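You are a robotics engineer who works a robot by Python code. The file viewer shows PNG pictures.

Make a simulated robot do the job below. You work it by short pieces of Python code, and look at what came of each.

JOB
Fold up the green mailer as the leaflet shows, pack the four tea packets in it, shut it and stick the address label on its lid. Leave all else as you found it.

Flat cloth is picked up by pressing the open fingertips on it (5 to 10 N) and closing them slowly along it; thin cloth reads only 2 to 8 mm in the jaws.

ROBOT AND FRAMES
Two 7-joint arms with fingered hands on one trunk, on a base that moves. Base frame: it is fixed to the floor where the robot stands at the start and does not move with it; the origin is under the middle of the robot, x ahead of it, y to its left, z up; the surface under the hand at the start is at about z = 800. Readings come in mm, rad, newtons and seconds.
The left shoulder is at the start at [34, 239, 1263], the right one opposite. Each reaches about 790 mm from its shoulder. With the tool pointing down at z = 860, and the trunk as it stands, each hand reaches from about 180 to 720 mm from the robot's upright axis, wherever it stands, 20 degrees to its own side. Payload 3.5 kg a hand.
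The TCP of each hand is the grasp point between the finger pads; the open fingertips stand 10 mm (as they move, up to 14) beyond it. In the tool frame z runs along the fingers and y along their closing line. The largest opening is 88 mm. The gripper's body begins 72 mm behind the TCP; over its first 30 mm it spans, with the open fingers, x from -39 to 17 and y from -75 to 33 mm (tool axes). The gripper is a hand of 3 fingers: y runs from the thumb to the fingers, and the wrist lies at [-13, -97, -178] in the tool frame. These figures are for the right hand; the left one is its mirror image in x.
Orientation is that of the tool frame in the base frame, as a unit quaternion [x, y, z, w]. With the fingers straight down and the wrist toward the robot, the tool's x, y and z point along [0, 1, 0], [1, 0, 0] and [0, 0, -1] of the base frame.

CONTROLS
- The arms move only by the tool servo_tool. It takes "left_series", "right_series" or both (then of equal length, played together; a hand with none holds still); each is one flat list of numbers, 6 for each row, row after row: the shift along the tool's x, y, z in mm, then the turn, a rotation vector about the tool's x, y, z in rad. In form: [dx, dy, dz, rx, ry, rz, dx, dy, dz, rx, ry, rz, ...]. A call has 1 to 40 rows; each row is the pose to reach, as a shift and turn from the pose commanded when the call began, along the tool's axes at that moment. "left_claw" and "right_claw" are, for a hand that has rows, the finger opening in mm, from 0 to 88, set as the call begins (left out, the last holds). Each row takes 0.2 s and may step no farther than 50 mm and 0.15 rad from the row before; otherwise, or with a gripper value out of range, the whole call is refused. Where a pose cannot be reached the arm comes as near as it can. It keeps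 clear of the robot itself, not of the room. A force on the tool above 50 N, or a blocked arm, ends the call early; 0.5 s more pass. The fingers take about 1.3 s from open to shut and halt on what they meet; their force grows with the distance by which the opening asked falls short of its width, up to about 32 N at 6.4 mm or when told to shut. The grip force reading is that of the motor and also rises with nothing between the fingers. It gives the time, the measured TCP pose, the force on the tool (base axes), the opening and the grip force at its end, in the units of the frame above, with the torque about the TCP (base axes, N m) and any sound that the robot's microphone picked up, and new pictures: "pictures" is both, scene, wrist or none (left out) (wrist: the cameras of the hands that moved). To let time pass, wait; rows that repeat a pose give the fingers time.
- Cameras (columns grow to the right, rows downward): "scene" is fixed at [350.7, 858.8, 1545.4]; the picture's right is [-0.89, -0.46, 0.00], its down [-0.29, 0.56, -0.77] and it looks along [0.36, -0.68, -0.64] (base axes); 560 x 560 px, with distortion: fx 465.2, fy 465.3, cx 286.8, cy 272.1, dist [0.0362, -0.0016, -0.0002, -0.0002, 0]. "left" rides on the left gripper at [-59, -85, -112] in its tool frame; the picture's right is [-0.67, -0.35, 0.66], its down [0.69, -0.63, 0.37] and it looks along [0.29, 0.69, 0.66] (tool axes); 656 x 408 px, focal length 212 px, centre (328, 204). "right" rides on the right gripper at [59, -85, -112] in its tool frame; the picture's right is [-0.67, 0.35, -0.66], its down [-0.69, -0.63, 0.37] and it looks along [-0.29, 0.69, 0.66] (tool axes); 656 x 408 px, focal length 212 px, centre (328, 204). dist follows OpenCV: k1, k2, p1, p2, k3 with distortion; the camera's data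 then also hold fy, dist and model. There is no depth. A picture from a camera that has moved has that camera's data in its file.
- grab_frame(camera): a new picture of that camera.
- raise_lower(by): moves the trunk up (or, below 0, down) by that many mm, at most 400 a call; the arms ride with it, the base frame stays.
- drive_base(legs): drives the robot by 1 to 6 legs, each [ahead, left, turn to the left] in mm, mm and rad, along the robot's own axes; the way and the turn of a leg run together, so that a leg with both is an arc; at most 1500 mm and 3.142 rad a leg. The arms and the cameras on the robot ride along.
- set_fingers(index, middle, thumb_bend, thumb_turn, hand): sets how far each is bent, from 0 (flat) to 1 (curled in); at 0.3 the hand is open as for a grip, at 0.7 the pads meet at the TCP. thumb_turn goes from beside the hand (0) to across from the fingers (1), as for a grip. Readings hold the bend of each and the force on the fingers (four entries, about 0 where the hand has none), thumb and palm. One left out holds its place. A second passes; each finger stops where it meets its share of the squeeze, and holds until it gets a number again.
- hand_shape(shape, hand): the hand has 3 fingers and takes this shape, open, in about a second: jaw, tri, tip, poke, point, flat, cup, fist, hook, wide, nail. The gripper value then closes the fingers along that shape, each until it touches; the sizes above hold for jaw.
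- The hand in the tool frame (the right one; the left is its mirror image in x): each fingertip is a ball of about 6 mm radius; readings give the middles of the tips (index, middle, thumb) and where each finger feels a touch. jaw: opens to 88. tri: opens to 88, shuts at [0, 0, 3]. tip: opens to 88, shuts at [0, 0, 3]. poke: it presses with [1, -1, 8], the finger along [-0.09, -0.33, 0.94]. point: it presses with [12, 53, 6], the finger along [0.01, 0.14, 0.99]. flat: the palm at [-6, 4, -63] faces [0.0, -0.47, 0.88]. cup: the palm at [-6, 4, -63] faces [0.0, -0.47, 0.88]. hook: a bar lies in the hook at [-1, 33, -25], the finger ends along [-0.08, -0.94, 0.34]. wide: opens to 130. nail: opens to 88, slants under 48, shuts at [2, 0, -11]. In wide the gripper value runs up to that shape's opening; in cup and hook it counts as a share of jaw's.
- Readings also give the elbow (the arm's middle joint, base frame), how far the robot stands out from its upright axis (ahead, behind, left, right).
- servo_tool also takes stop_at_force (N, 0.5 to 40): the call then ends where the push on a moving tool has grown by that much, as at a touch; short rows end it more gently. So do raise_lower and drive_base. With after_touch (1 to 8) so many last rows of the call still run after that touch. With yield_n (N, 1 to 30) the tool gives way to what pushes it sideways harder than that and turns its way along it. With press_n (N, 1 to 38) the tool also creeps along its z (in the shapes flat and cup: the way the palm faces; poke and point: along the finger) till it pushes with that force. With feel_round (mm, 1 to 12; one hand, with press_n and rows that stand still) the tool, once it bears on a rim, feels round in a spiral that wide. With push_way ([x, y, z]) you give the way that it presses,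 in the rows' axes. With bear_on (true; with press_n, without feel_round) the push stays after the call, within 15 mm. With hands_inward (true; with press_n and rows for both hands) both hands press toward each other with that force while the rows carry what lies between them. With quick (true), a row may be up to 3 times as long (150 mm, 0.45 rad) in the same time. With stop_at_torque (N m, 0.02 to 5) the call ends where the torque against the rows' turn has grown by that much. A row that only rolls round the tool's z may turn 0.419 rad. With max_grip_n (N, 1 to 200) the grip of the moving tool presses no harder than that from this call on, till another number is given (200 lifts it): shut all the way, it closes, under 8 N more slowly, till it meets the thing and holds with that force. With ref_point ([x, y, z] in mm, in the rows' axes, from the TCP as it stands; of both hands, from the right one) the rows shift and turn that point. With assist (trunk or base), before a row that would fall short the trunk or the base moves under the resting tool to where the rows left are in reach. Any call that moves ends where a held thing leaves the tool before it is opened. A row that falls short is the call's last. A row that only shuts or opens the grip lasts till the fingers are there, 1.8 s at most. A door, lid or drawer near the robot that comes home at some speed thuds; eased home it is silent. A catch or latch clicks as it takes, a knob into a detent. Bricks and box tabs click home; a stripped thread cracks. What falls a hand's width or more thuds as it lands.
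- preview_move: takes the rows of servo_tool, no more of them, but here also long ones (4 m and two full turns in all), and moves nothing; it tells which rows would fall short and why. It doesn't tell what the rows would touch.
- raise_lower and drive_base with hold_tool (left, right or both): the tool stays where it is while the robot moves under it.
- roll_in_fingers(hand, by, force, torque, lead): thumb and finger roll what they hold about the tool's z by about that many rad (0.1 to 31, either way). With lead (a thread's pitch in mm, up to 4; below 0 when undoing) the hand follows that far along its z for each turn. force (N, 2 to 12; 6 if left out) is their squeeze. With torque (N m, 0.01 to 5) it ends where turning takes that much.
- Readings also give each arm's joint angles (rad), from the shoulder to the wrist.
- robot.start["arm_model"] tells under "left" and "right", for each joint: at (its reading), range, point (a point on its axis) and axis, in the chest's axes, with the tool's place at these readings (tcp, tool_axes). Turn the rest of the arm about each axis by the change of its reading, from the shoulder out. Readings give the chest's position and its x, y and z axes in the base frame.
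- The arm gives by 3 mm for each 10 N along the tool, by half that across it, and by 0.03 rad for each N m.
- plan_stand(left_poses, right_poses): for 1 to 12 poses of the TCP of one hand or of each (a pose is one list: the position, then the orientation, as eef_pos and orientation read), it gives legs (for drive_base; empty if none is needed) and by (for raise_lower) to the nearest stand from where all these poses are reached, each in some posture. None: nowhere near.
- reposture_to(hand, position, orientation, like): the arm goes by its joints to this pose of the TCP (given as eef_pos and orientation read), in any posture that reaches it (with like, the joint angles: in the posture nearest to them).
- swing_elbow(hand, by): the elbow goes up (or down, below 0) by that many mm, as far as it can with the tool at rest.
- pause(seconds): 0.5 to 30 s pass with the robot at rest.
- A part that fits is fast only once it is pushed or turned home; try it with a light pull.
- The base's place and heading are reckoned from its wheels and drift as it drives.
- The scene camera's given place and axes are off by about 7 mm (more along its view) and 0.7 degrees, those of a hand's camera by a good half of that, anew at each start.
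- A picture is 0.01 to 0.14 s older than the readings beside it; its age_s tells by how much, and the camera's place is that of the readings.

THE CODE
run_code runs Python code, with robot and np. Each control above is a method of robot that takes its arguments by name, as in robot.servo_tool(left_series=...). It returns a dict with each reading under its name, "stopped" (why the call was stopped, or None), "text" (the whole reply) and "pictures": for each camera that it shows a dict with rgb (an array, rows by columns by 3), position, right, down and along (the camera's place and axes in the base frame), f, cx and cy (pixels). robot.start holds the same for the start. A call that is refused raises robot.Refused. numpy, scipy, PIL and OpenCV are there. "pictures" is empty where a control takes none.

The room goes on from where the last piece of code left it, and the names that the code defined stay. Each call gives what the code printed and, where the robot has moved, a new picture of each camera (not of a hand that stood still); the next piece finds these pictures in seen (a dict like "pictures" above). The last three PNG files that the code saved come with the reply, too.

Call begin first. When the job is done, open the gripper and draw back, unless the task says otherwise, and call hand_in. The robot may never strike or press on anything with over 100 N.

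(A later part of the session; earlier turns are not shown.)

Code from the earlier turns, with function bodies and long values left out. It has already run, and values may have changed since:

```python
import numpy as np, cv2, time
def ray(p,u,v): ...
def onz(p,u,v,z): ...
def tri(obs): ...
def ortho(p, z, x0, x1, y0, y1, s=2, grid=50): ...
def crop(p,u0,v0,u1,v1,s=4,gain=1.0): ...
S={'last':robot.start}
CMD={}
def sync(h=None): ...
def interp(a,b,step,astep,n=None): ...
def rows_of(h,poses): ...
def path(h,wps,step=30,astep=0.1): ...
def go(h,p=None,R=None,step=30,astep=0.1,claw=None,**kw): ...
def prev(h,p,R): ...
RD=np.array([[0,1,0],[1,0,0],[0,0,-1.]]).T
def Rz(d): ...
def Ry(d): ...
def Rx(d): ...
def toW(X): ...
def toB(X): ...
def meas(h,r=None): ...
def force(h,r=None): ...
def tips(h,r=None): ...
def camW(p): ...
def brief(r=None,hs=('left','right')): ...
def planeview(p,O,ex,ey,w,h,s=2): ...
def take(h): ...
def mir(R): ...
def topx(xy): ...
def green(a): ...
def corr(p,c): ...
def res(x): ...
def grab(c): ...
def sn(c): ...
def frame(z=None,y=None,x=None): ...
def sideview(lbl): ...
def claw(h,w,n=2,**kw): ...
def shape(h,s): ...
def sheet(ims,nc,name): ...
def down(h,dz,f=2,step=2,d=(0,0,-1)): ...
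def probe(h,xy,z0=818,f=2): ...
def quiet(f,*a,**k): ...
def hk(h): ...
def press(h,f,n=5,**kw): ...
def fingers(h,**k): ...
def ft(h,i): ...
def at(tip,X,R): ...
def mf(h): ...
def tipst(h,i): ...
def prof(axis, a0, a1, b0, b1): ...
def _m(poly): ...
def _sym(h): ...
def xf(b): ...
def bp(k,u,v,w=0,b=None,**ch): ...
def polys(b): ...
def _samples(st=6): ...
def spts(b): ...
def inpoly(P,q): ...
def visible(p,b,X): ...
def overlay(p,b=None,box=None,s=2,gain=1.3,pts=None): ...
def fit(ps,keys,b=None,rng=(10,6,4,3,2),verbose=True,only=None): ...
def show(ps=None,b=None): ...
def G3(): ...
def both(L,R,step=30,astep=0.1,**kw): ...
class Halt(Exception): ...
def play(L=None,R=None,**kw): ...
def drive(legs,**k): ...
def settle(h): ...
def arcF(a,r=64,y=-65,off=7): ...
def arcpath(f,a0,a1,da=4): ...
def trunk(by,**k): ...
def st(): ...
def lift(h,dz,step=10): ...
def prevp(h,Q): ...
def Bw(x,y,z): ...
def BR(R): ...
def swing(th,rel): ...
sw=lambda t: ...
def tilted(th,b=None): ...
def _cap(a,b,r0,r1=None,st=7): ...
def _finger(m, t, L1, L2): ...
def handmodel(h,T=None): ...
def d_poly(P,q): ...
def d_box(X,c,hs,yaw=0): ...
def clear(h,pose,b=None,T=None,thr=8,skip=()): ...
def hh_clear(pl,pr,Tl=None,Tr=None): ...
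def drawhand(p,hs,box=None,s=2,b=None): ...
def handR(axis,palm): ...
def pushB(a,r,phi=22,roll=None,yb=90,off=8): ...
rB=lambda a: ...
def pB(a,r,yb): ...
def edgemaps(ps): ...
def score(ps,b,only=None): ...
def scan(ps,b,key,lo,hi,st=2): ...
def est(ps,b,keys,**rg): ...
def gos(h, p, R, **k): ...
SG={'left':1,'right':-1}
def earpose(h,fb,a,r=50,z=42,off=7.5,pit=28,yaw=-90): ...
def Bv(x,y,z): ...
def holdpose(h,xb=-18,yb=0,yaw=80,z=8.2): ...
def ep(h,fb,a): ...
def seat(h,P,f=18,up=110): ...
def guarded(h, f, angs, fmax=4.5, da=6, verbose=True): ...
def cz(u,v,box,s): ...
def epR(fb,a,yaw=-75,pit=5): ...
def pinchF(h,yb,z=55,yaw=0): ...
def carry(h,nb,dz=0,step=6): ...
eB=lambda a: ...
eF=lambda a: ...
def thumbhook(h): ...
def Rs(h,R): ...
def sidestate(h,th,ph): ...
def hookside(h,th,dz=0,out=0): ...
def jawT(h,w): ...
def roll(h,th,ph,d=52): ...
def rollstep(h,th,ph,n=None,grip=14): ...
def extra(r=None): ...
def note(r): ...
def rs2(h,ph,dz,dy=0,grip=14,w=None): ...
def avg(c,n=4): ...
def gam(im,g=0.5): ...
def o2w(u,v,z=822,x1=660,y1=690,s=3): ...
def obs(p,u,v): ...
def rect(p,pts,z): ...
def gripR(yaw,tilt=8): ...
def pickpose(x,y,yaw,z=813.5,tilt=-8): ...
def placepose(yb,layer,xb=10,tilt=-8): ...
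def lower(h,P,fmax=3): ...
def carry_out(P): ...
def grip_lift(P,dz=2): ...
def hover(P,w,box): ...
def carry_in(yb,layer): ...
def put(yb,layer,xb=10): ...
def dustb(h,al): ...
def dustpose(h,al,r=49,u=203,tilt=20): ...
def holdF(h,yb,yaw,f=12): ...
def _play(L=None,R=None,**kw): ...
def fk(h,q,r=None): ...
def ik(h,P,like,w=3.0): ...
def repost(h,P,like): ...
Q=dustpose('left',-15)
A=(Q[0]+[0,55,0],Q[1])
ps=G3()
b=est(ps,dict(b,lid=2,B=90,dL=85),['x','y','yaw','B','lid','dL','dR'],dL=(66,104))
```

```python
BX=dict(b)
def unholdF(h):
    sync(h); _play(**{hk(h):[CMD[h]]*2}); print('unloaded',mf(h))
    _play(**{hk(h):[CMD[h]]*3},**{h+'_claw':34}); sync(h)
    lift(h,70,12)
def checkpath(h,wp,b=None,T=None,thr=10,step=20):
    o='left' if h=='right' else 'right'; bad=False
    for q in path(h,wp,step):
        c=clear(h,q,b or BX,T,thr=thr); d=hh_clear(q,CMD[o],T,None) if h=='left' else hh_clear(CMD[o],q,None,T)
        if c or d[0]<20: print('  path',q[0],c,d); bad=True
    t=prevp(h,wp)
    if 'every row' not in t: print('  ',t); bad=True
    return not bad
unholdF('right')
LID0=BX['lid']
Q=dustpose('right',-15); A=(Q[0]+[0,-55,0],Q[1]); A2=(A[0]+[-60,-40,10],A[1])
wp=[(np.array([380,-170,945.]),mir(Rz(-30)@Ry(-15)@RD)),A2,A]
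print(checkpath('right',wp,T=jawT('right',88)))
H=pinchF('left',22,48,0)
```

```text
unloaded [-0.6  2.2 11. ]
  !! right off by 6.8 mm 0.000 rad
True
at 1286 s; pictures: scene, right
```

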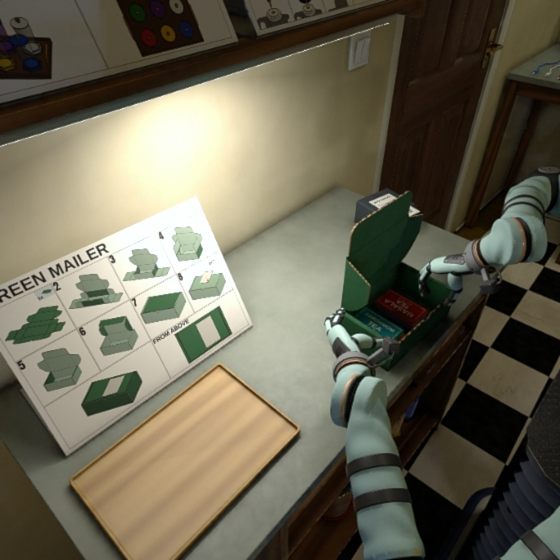

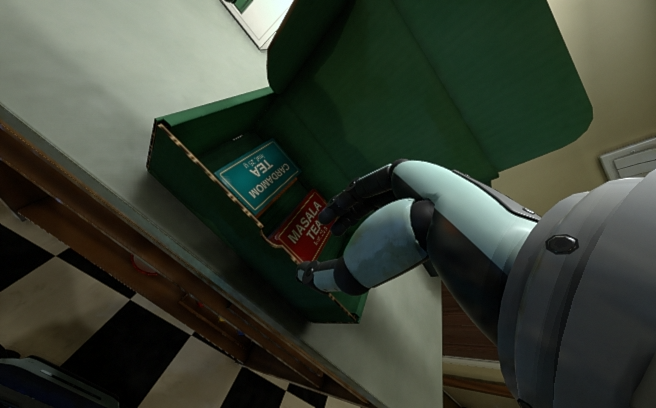

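```python
gos('right',wp[0][0],wp[0][1],step=25,claw=88)
for q in wp[1:]: gos('right',q[0],q[1],step=25)
settle('right'); print(toW(S['last']['right_elbow']),S['last']['right_joint angles'])
wl=[(np.array([345,170,945.]),Rz(-30)@Ry(-10)@RD),(H[0]+[0,0,75],H[1])]
ok=checkpath('left',wl); print(ok)
if ok:
    gos('left',wl[0][0],wl[0][1],step=25,claw=30)
    ps=G3(); BX=fit(ps,['x','y','yaw','F','B','lid','dL','dR'],BX,rng=(6,4,3,2))
    holdF('left',22,0)
    ps=G3(); BX=fit(ps,['x','y','yaw','F','B','lid','dL','dR'],BX,rng=(6,4,3,2)); LID0=BX['lid']
    print(prevp('right',[dustpose('right',a) for a in(-15,0,45,90,115)]))
```

```text
[ 123.3 -475.3  950.2] [0.583, 1.007, -0.208, 1.588, 2.442, -1.124, 0.532]
True
fit {'x': 427.6, 'y': -0.8, 'yaw': -2.9, 'F': 88.9, 'B': 90.8, 'lid': 0.2, 'dL': 85.0, 'dR': -0.2} n 1949 {'F': 172, 'B': 175, 'lid': 282, 'dL': 146, 'dR': 124} med 0.48
[ 0.3 -0.1  0.2]
[-0.4  0.3  0.1] 0.0 [18.3, 9.7, 0.0, 0.0, 28.6, 0.0]
[-0.7 -0.4 12. ] [-2.   0.7  0. ] [19.6, 10.5, 0.1, 0.0, 30.5, 0.1]
fit {'x': 424.1, 'y': -1.8, 'yaw': -2.4, 'F': 89.9, 'B': 90.5, 'lid': 0.3, 'dL': 85.4, 'dR': -0.1} n 1536 {'F': 143, 'B': 151, 'lid': 222, 'dL': 120, 'dR': 92} med 0.29
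every row is in reach
at 1309 s; pictures: scene, right, left
```

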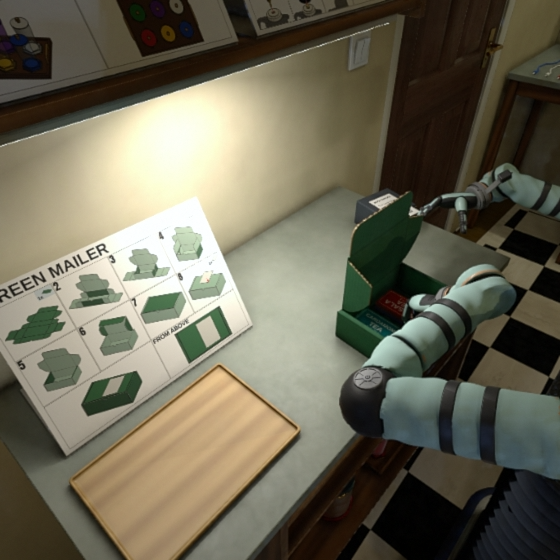

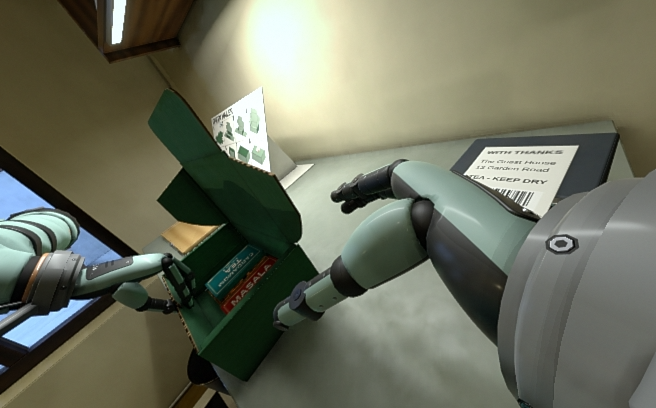

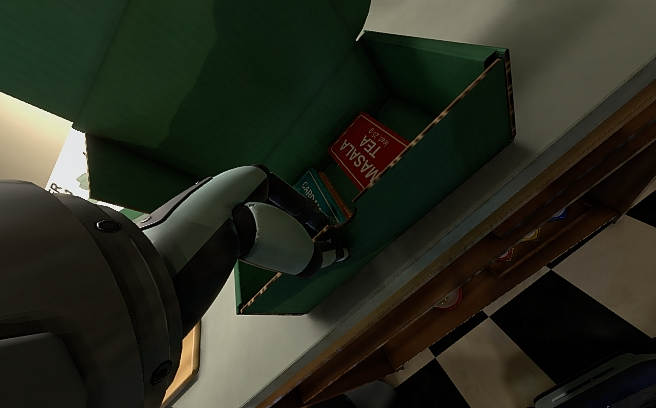

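```python
Q=dustpose('right',-15); gos('right',Q[0],Q[1],step=10); print(mf('right'))
a=guarded('right',lambda a:dustpose('right',a),[-15,0,15,30,45,60,75,90,100],fmax=4.5,da=5)
ps=G3(); b=fit(ps,['x','y','yaw','B','lid','dL','dR'],dict(BX,lid=1,dR=102),rng=(10,7,5,3,2)); show(ps,b)
```

```text
[0.3 0.1 0.1]
  0 [-0.   0.1  0.1] [0.1, 0.0, 0.0, 0.1, 0.0, 0.0] elb z 946
  15 [ 1.8 -0.1 -0.8] [1.1, 0.4, 0.0, 0.0, 0.0, 0.0] elb z 946
  30 [ 2.6 -0.6  0.5] [1.4, 1.0, 0.1, 0.0, 0.0, 0.0] elb z 955
  45 [ 2.1 -1.1  0.1] [1.7, 0.5, 0.0, 0.1, 0.1, 0.0] elb z 964
  60 [ 2.1 -1.4 -0.2] [2.1, 0.0, 0.0, 0.0, 0.0, 0.1] elb z 928
  75 [ 1.4 -2.  -0.4] [2.0, 0.0, 0.0, 0.0, 0.1, 0.0] elb z 881
  90 [ 0.9 -1.9 -0.1] [1.7, 0.0, 0.0, 0.1, 0.0, 0.1] elb z 850
  100 [-1.  -1.4  0.1] [1.3, 0.0, 0.0, 0.0, 0.0, 0.1] elb z 832
fit {'x': 423.4, 'y': -1.9, 'yaw': -2.2, 'B': 89.2, 'lid': 2.1, 'dL': 85.0, 'dR': 102.6} n 1465 {'B': 137, 'lid': 236, 'dL': 121, 'dR': 103} med 0.20
at 1323 s; pictures: scene, right, a.png, b.png, c.png
```

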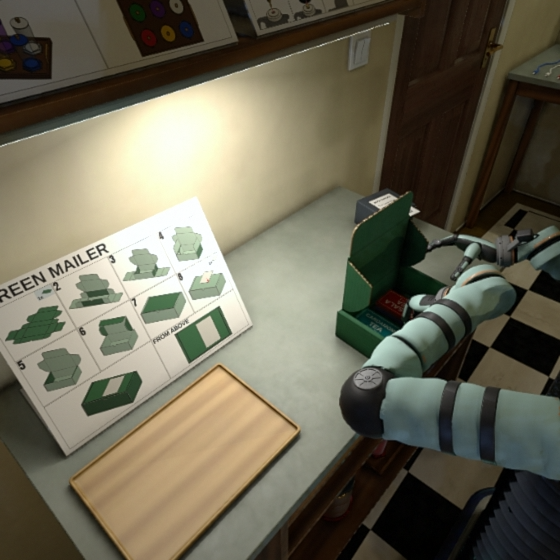

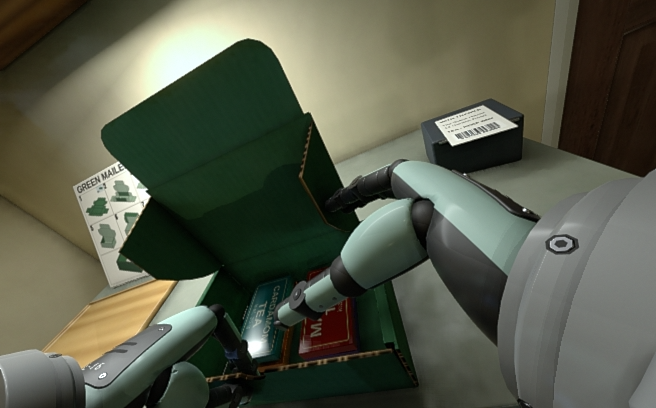

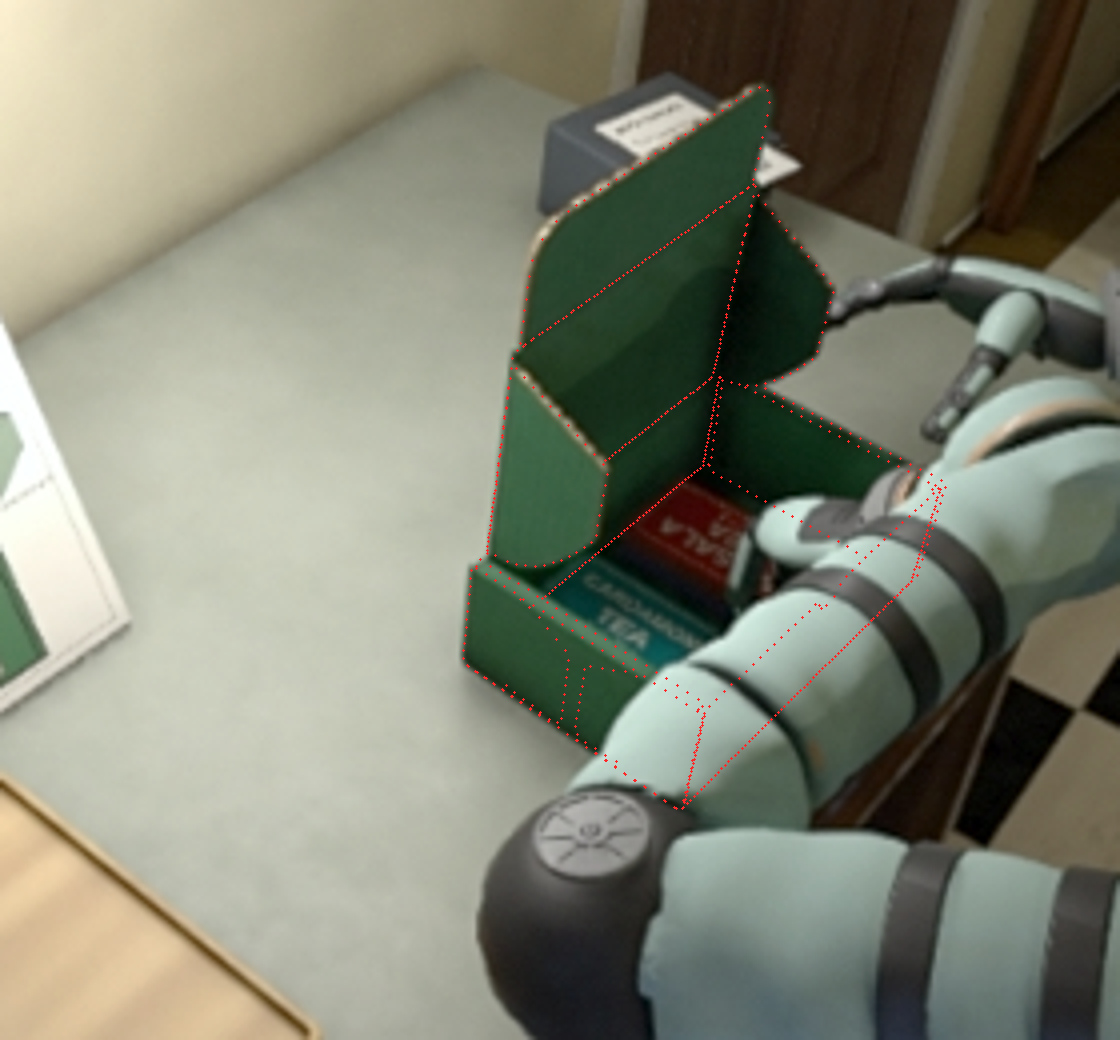

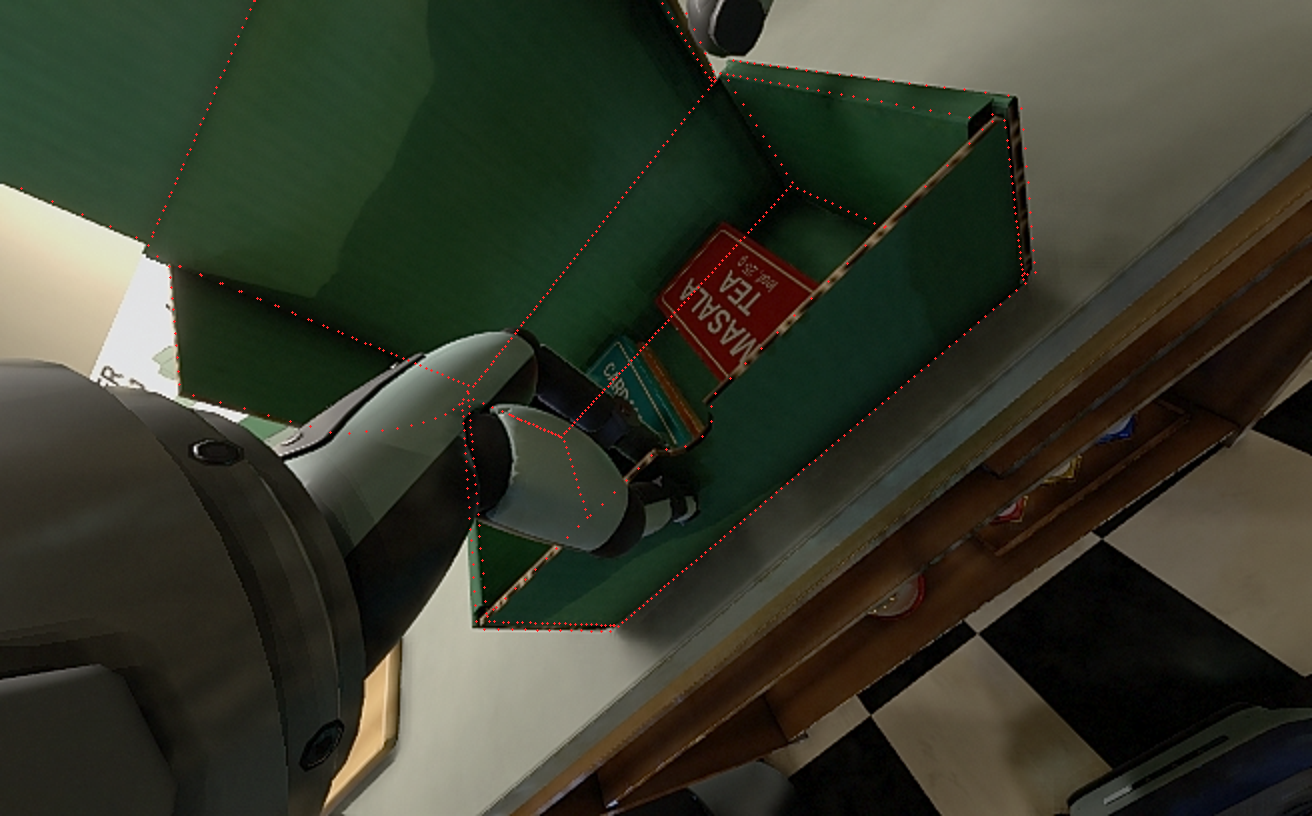

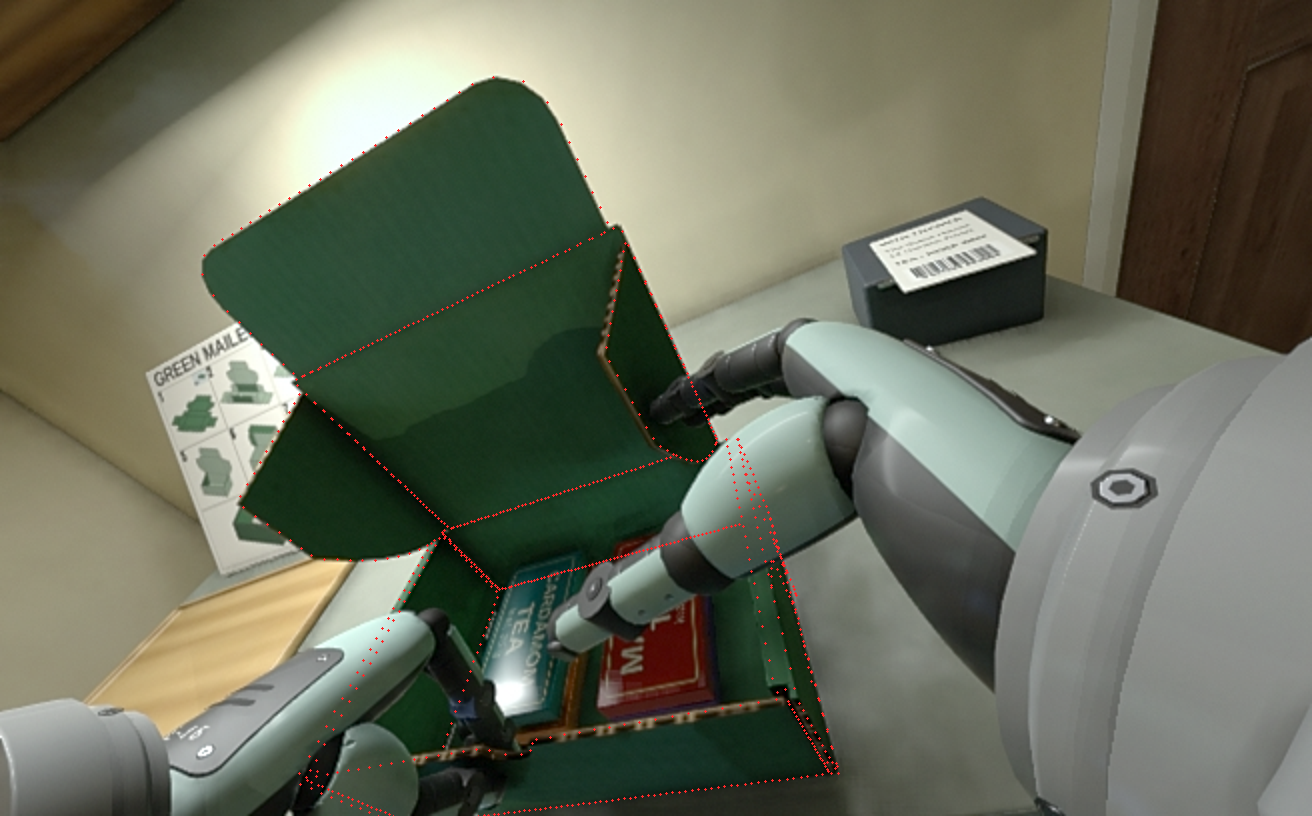

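```python
a=guarded('right',lambda a:dustpose('right',a),[100,106,111],fmax=4.5,da=3)
ps=G3(); b=fit(ps,['x','y','yaw','B','lid','dL','dR'],dict(b,lid=0,dR=115),rng=(8,5,3,2))
a=guarded('right',lambda a:dustpose('right',a),[111,90,62],fmax=4.5,da=5)
gos('right',CMD['right'][0]+[-5,-30,0],None,step=15)
ps=G3(); b=est(ps,dict(b,lid=2,dR=85),['x','y','yaw','B','lid','dL','dR','T'],dR=(70,100)); show(ps[:1],b)
```

```text
106 [-1.  -1.6 -0.2] [1.5, 0.0, 0.0, 0.1, 0.1, 0.1] elb z 822
  111 [-0.6 -1.7 -0.6] [1.7, 0.0, 0.0, 0.0, 0.0, 0.0] elb z 819
fit {'x': 423.6, 'y': -2.1, 'yaw': -2.2, 'B': 89.1, 'lid': -0.9, 'dL': 84.2, 'dR': 115.1} n 1369 {'B': 122, 'lid': 232, 'dL': 120, 'dR': 102} med 0.28
  90 [ 0.5 -0.6  0.1] [0.7, 0.1, 0.0, 0.0, 0.1, 0.0] elb z 850
  62 [ 0.2 -0.  -0.2] [0.0, 0.0, 0.0, 0.0, 0.1, 0.1] elb z 924
fit {'x': 423.8, 'y': -1.4, 'yaw': -2.4, 'B': 89.9, 'lid': 1.8, 'dL': 85.1, 'dR': 81.4, 'T': 1.7} n 1555 {'B': 139, 'lid': 243, 'dL': 122, 'dR': 110, 'T': 166} med 0.27
at 1331 s; pictures: scene, right, a.png
```

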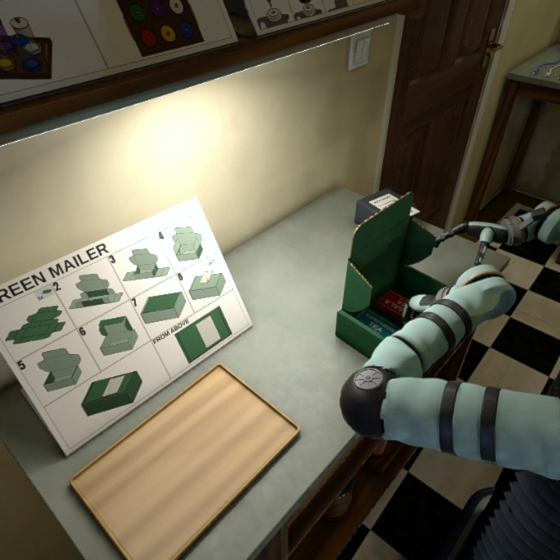

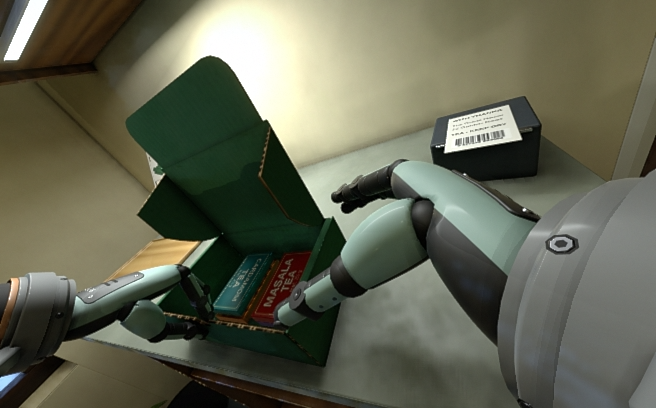

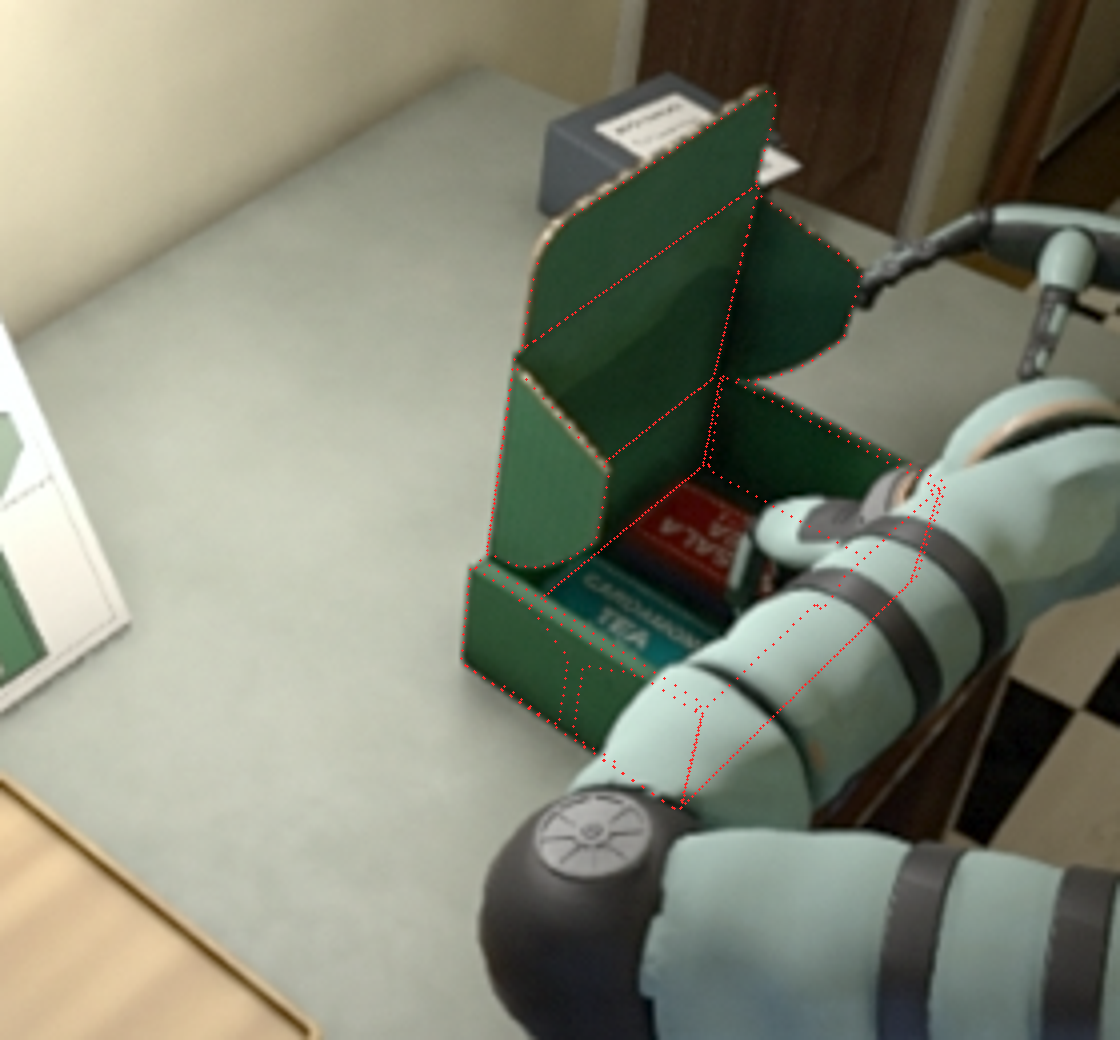

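```python
BX=dict(b); LID0=BX['lid']
def tuckb(be): return dict(BX,T=be,lid=np.interp(be,[0,8,50,100],[LID0,9,8,4]))
def tuckpose(h,be,yb=55,a=53,psi=10):
    b=tuckb(be); s=SG[h]; m=np.interp(be,[0,30,100],[10,0,-16]); th=b['lid']+be+m
    X=bp('T',276.3+a,s*yb,0,b=b)
    return at(np.array([0,0,3.]),X,Rs(h,Ry(-th)@Rx(-psi)@RD))
def pinchF2(h,yb,z=50,roll=45): return at(np.array([0,0,3.]),bp('F',-69.2-z,SG[h]*yb,0),Rs(h,Rx(-roll)@RD))
H=pinchF2('left',62); print(H[0],H[0]+H[1]@[13,-97,-178],clear('left',H,BX,jawT('left',30),thr=15))
for be in(0,8,30,50,70,90,100,105):
    Q=tuckpose('right',be); print(be,Q[0],'wrist',Q[0]+Q[1]@[-13,-97,-178],clear('right',Q,tuckb(be),jawT('right',2),thr=12),hh_clear(H,Q,jawT('left',2),jawT('right',2)))
Q=tuckpose('right',0)
print(prevp('right',[(CMD['right'][0]+[-40,-30,120],CMD['right'][1]),(Q[0]+[0,0,40],Q[1])]+[tuckpose('right',a) for a in(0,30,60,90,105)]))
print(prevp('left',[(H[0]+[0,30,60],H[1]),H]))
```

```text
[357.3  65.6 853.6] [266.1 204.6 970.3] middle/IL:-1 middle/SL:3 middle/eFL:5 palm/SL:13 indextip/F:13 index/IL:14 middletip/F:14 thumbtip/F:14
0 [ 484.5  -59.6 1064.4] wrist [ 352.4  -97.7 1213.9] indextip/T:-1 middletip/T:-0 thumbtip/T:0 index/T:2 thumb/T:5 middle/T:5 (204, 'cam', 'cam')
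8 [ 453.4  -58.2 1060.4] wrist [ 292.   -95.2 1178.1] indextip/T:-1 middletip/T:-0 thumbtip/T:0 index/T:3 thumb/T:5 middle/T:6 (161, 'cam', 'cam')
30 [ 436.5  -57.5 1051. ] wrist [ 251.2  -93.4 1126.1] indextip/T:-1 middletip/T:-0 thumbtip/T:0 thumb/T:4 index/T:4 middle/T:6 (121, 'cam', 'cam')
50 [ 425.1  -57.1 1037.2] wrist [ 226.6  -92.4 1062.4] indextip/T:-1 middletip/T:-0 thumbtip/T:-0 thumb/T:3 index/T:4 middle/T:6 (88, 'cam', 'cam')
70 [ 421.8  -56.9 1021.5] wrist [223.1 -92.3 998.9] indextip/T:-1 middletip/T:-0 thumbtip/T:-0 thumb/T:2 index/T:5 middle/T:7 (76, 'cam', 'cam')
90 [ 424.   -57.  1004.3] wrist [236.4 -92.8 935.2] middletip/T:-1 indextip/T:-1 thumbtip/T:-0 thumb/T:1 index/T:5 middle/T:7 (88, 'cam', 'cam')
100 [427.2 -57.1 995.7] wrist [249.2 -93.4 904.8] middletip/T:-1 thumbtip/T:-1 indextip/T:-1 thumb/T:1 index/T:5 middle/T:7 (78, 'thumb', 'cam')
105 [428.5 -57.2 991. ] wrist [259.1 -93.8 885. ] middletip/T:-1 thumbtip/T:-1 indextip/T:-1 thumb/T:1 index/T:5 middle/T:7 (68, 'thumb', 'cam')
right hand would fall short: row 5, 6, 7 (row 5: the arm would meet the other arm; short by 14.0 mm and 0.209 rad; another posture of the arm reaches the last pose; with assist the robot looks for a place from which the rows are in reach)
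every row is in reach
at 1331 s; pictures: scene
```

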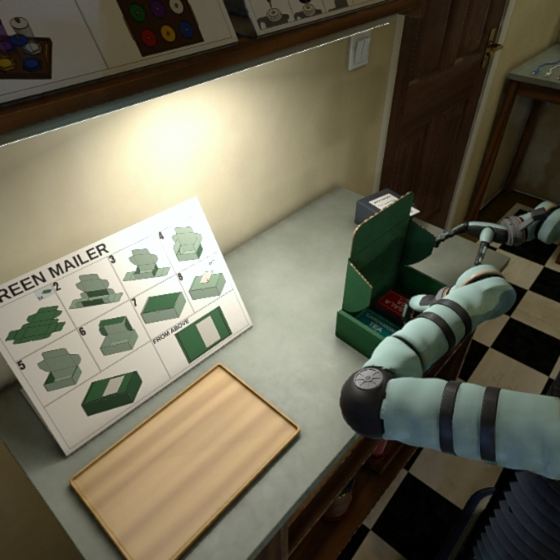

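```python
unholdF('left')
ps=G3(); BX=fit(ps,['x','y','yaw','F','B','lid','dL','dR','T'],BX,rng=(5,4,3,2))
H=pinchF2('left',54,52,38); print(clear('left',H,BX,jawT('left',30),thr=15))
wl=[(H[0]+[0,0,60],H[1]),H]; checkpath('left',wl,thr=5)
gos('left',wl[0][0],wl[0][1],step=20,claw=30); settle('left'); gos('left',H[0],H[1],step=10); print(mf('left'))
claw('left',0,n=3,max_grip_n=30); print(mf('left'),S['last']['left_finger forces'])
go('left',H[0]+[0,0,-2],None); print(mf('left'))
ps=G3(); BX=fit(ps,['x','y','yaw','F','B','lid','dL','dR','T'],BX,rng=(5,4,3,2)); LID0=BX['lid']
Q=tuckpose('right',0)
wr=[(CMD['right'][0]+[-40,-30,130],CMD['right'][1]),(Q[0]+[-20,-70,60],Q[1]),(Q[0]+[0,0,35],Q[1])]
print(checkpath('right',wr))
print(prevp('right',wr+[tuckpose('right',a) for a in(0,30,60,90,105)]))
```

```text
unloaded [-0.6 -0.4 12.2]
fit {'x': 423.5, 'y': -1.2, 'yaw': -2.3, 'F': 90.6, 'B': 89.7, 'lid': 2.0, 'dL': 88.0, 'dR': 78.4, 'T': 0.6} n 1515 {'F': 166, 'B': 140, 'lid': 248, 'dL': 105, 'dR': 121, 'T': 186} med 0.35
middle/IL:12 indextip/F:13 middletip/F:14 thumbtip/F:14
[ 0.1 -0.3 -0.3]
[ 0.  -0.1  0.2] [22.4, 8.8, 0.1, 0.0, 31.2, 0.0]
[-0.7  1.8  3.2]
fit {'x': 423.9, 'y': -0.7, 'yaw': -2.8, 'F': 90.7, 'B': 89.9, 'lid': 1.9, 'dL': 85.9, 'dR': 78.2, 'T': 1.1} n 1677 {'F': 196, 'B': 140, 'lid': 235, 'dL': 140, 'dR': 128, 'T': 145} med 0.36
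True
every row is in reach
at 1345 s; pictures: scene, left
```

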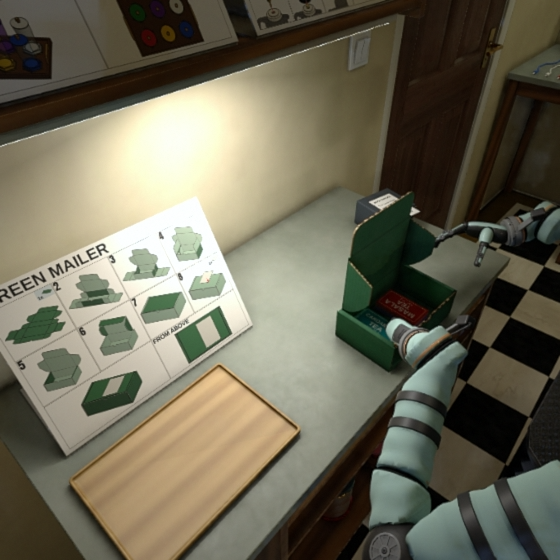

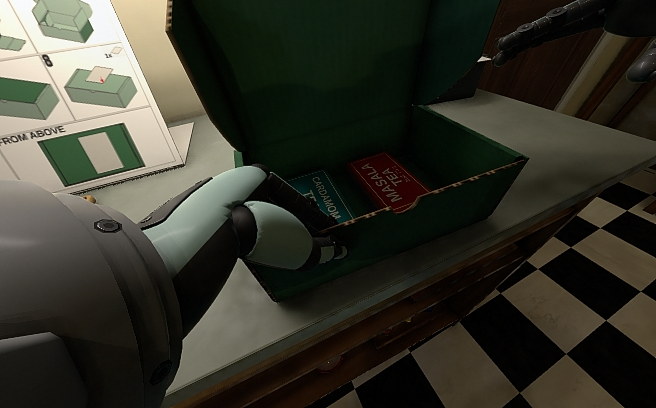

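```python
gos('right',wr[0][0],wr[0][1],step=25,claw=34)
for q in wr[1:]: gos('right',q[0],q[1],step=25)
settle('right')
ps=G3(); b=fit(ps[2:],['lid','T'],BX,rng=(6,4,3,2))
gos('right',Q[0],Q[1],step=8); print(mf('right'),S['last']['right_finger forces'],toW(S['last']['right_elbow']))
claw('right',0,n=3,max_grip_n=30); print(mf('right'),S['last']['right_finger forces'],S['last']['right_fingertips'])
ps=G3(); b=fit(ps,['x','y','yaw','B','lid','T'],BX,rng=(6,4,3,2)); show(ps,b)
```

```text
fit {'lid': 2.5, 'T': 0.6} n 432 {'lid': 100, 'T': 72} med 0.50
[-0.1  0.   0.2] [0.0, 0.0, 0.0, 0.1, 0.0, 0.0] [ 280.5 -369.3 1144.3]
[-0.1 -0.3 -0.3] [22.5, 6.7, 0.0, 0.1, 29.5, 0.1] [[6.0, 2.6, 3.3], [-7.6, 3.8, 2.0], [0.9, -6.7, 2.4]]
fit {'x': 424.2, 'y': -1.1, 'yaw': -2.3, 'B': 89.8, 'lid': 1.6, 'T': 2.5} n 1514 {'B': 182, 'lid': 247, 'T': 129} med 0.33
at 1357 s; pictures: scene, right, a.png, b.png, c.png
```

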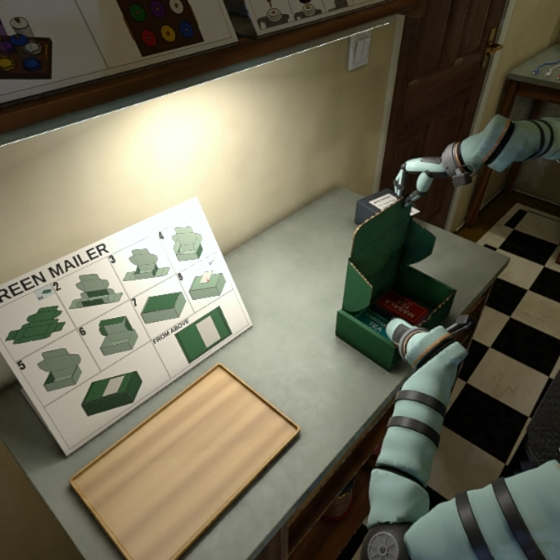

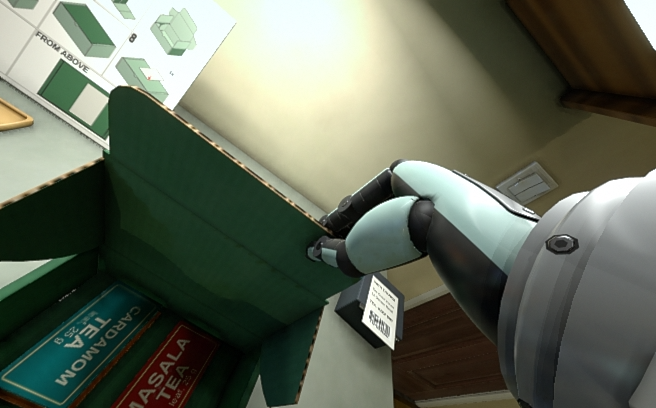

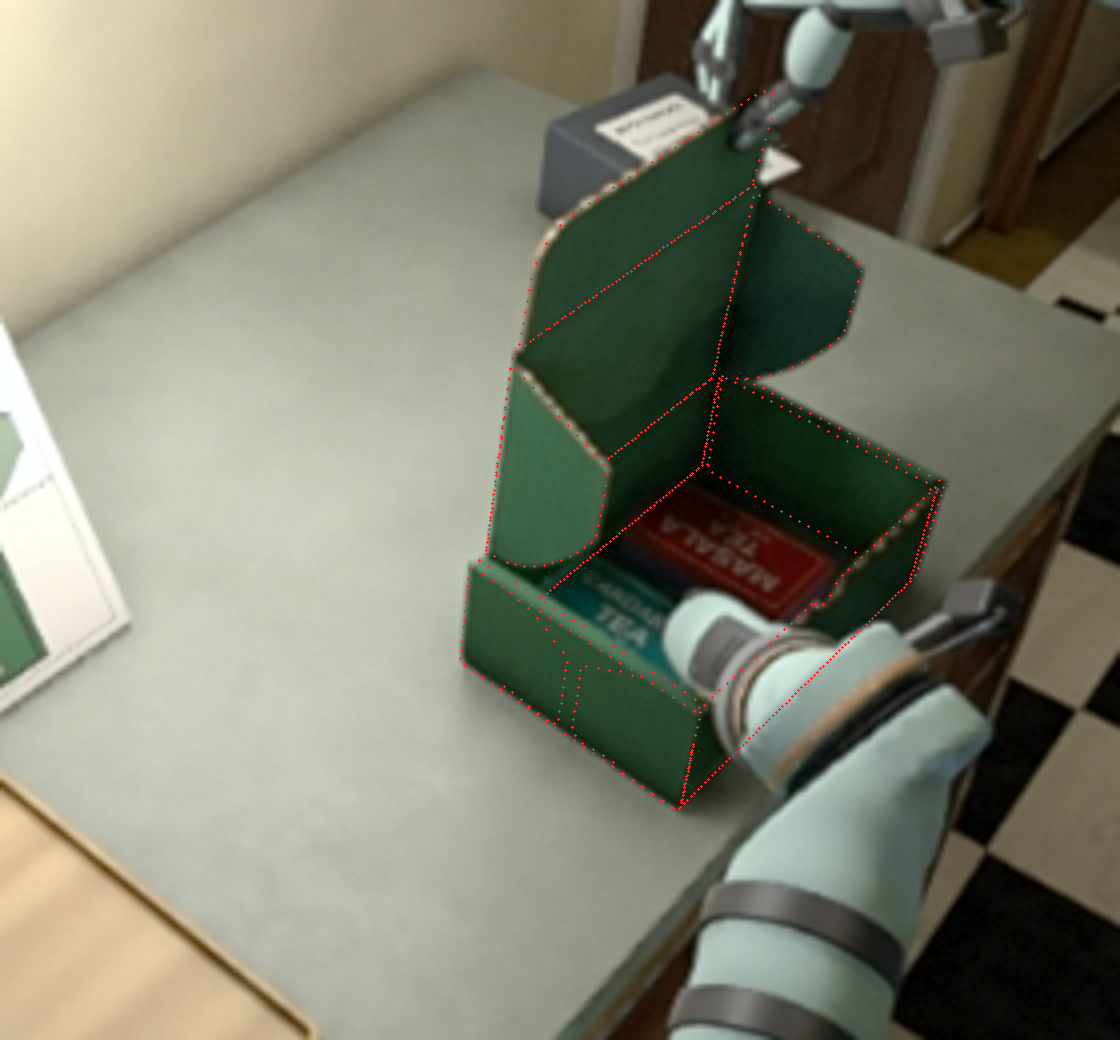

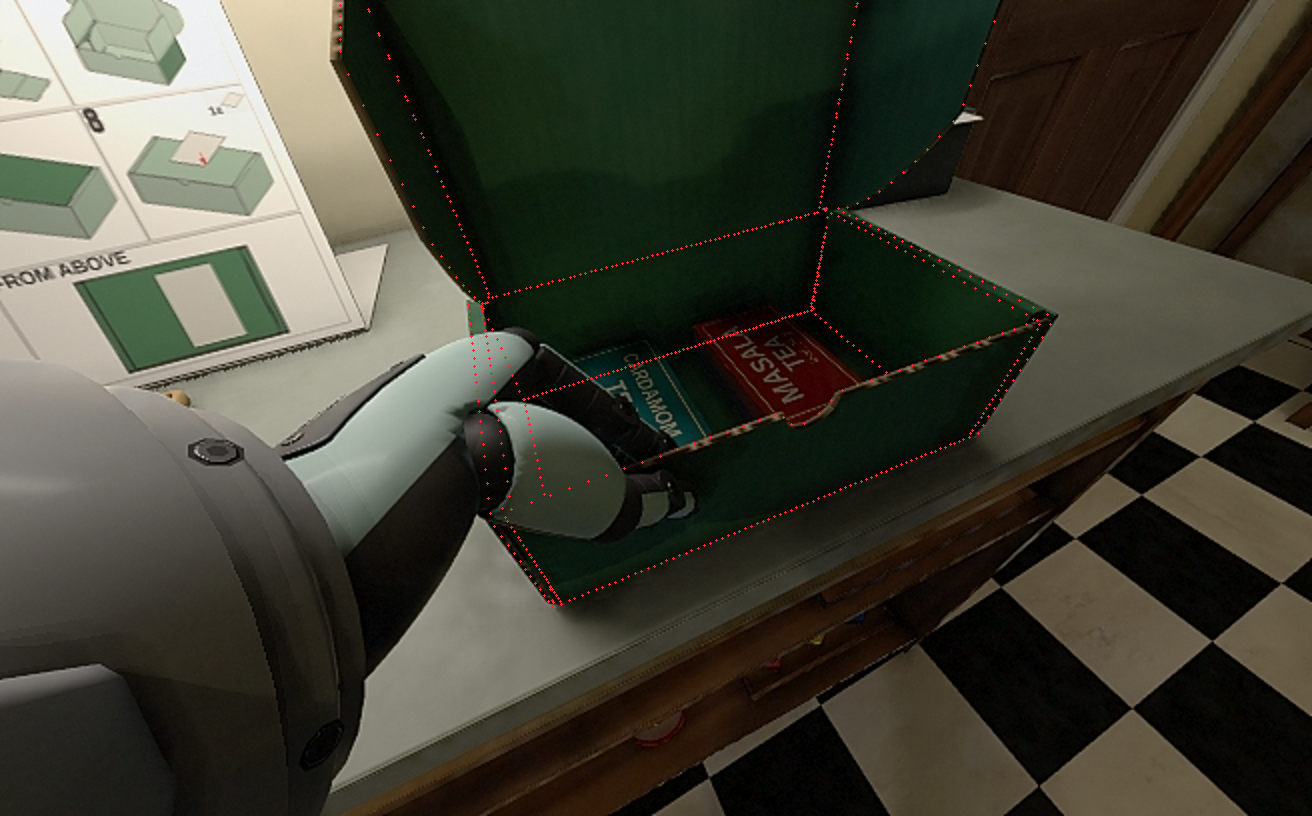

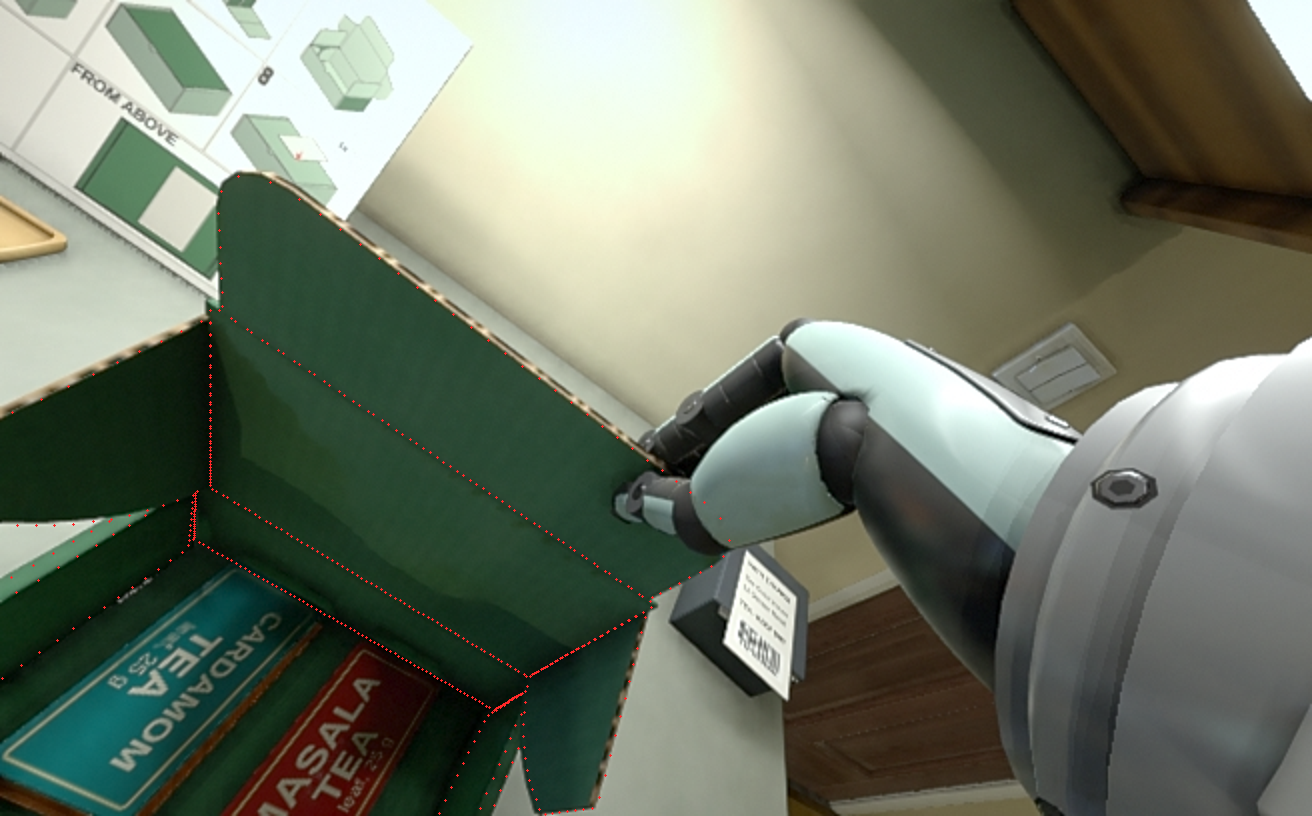

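```python
a=guarded('right',lambda a:tuckpose('right',a),[0,4,8,14,22,30,40],fmax=14,da=2)
ps=G3(); b=fit(ps,['x','y','yaw','B','lid','T'],tuckb(a or 40),rng=(10,6,4,3,2)); show(ps,b); print(mf('left'))
```

```text
4 [-0.3  0.4  0.1] [23.3, 5.9, 0.0, 0.0, 29.4, 0.1] elb z 1139
  8 [ 0.1 -1.7 -0. ] [23.5, 6.2, 0.0, 0.0, 29.4, 0.0] elb z 1137
  14 [0.1 2.7 0.6] [23.6, 6.2, 0.0, 0.0, 29.2, 0.0] elb z 1131
  22 [-0.8 -0.1  5.2] [25.0, 5.8, 0.1, 0.0, 30.0, 0.0] elb z 1126
  30 [-2.1 -2.1  7.3] [25.5, 6.4, 0.0, 0.0, 30.4, 0.0] elb z 1109
  40 [-2.7 -0.9  9. ] [26.0, 6.6, 0.0, 0.1, 29.9, 0.1] elb z 1092
fit {'x': 424.6, 'y': -1.4, 'yaw': -2.3, 'B': 89.6, 'lid': 15.4, 'T': 18.5} n 1315 {'B': 128, 'lid': 256, 'T': 128} med 0.26
[2.9 0.4 2.5]
at 1368 s; pictures: scene, right, a.png, b.png, c.png
```

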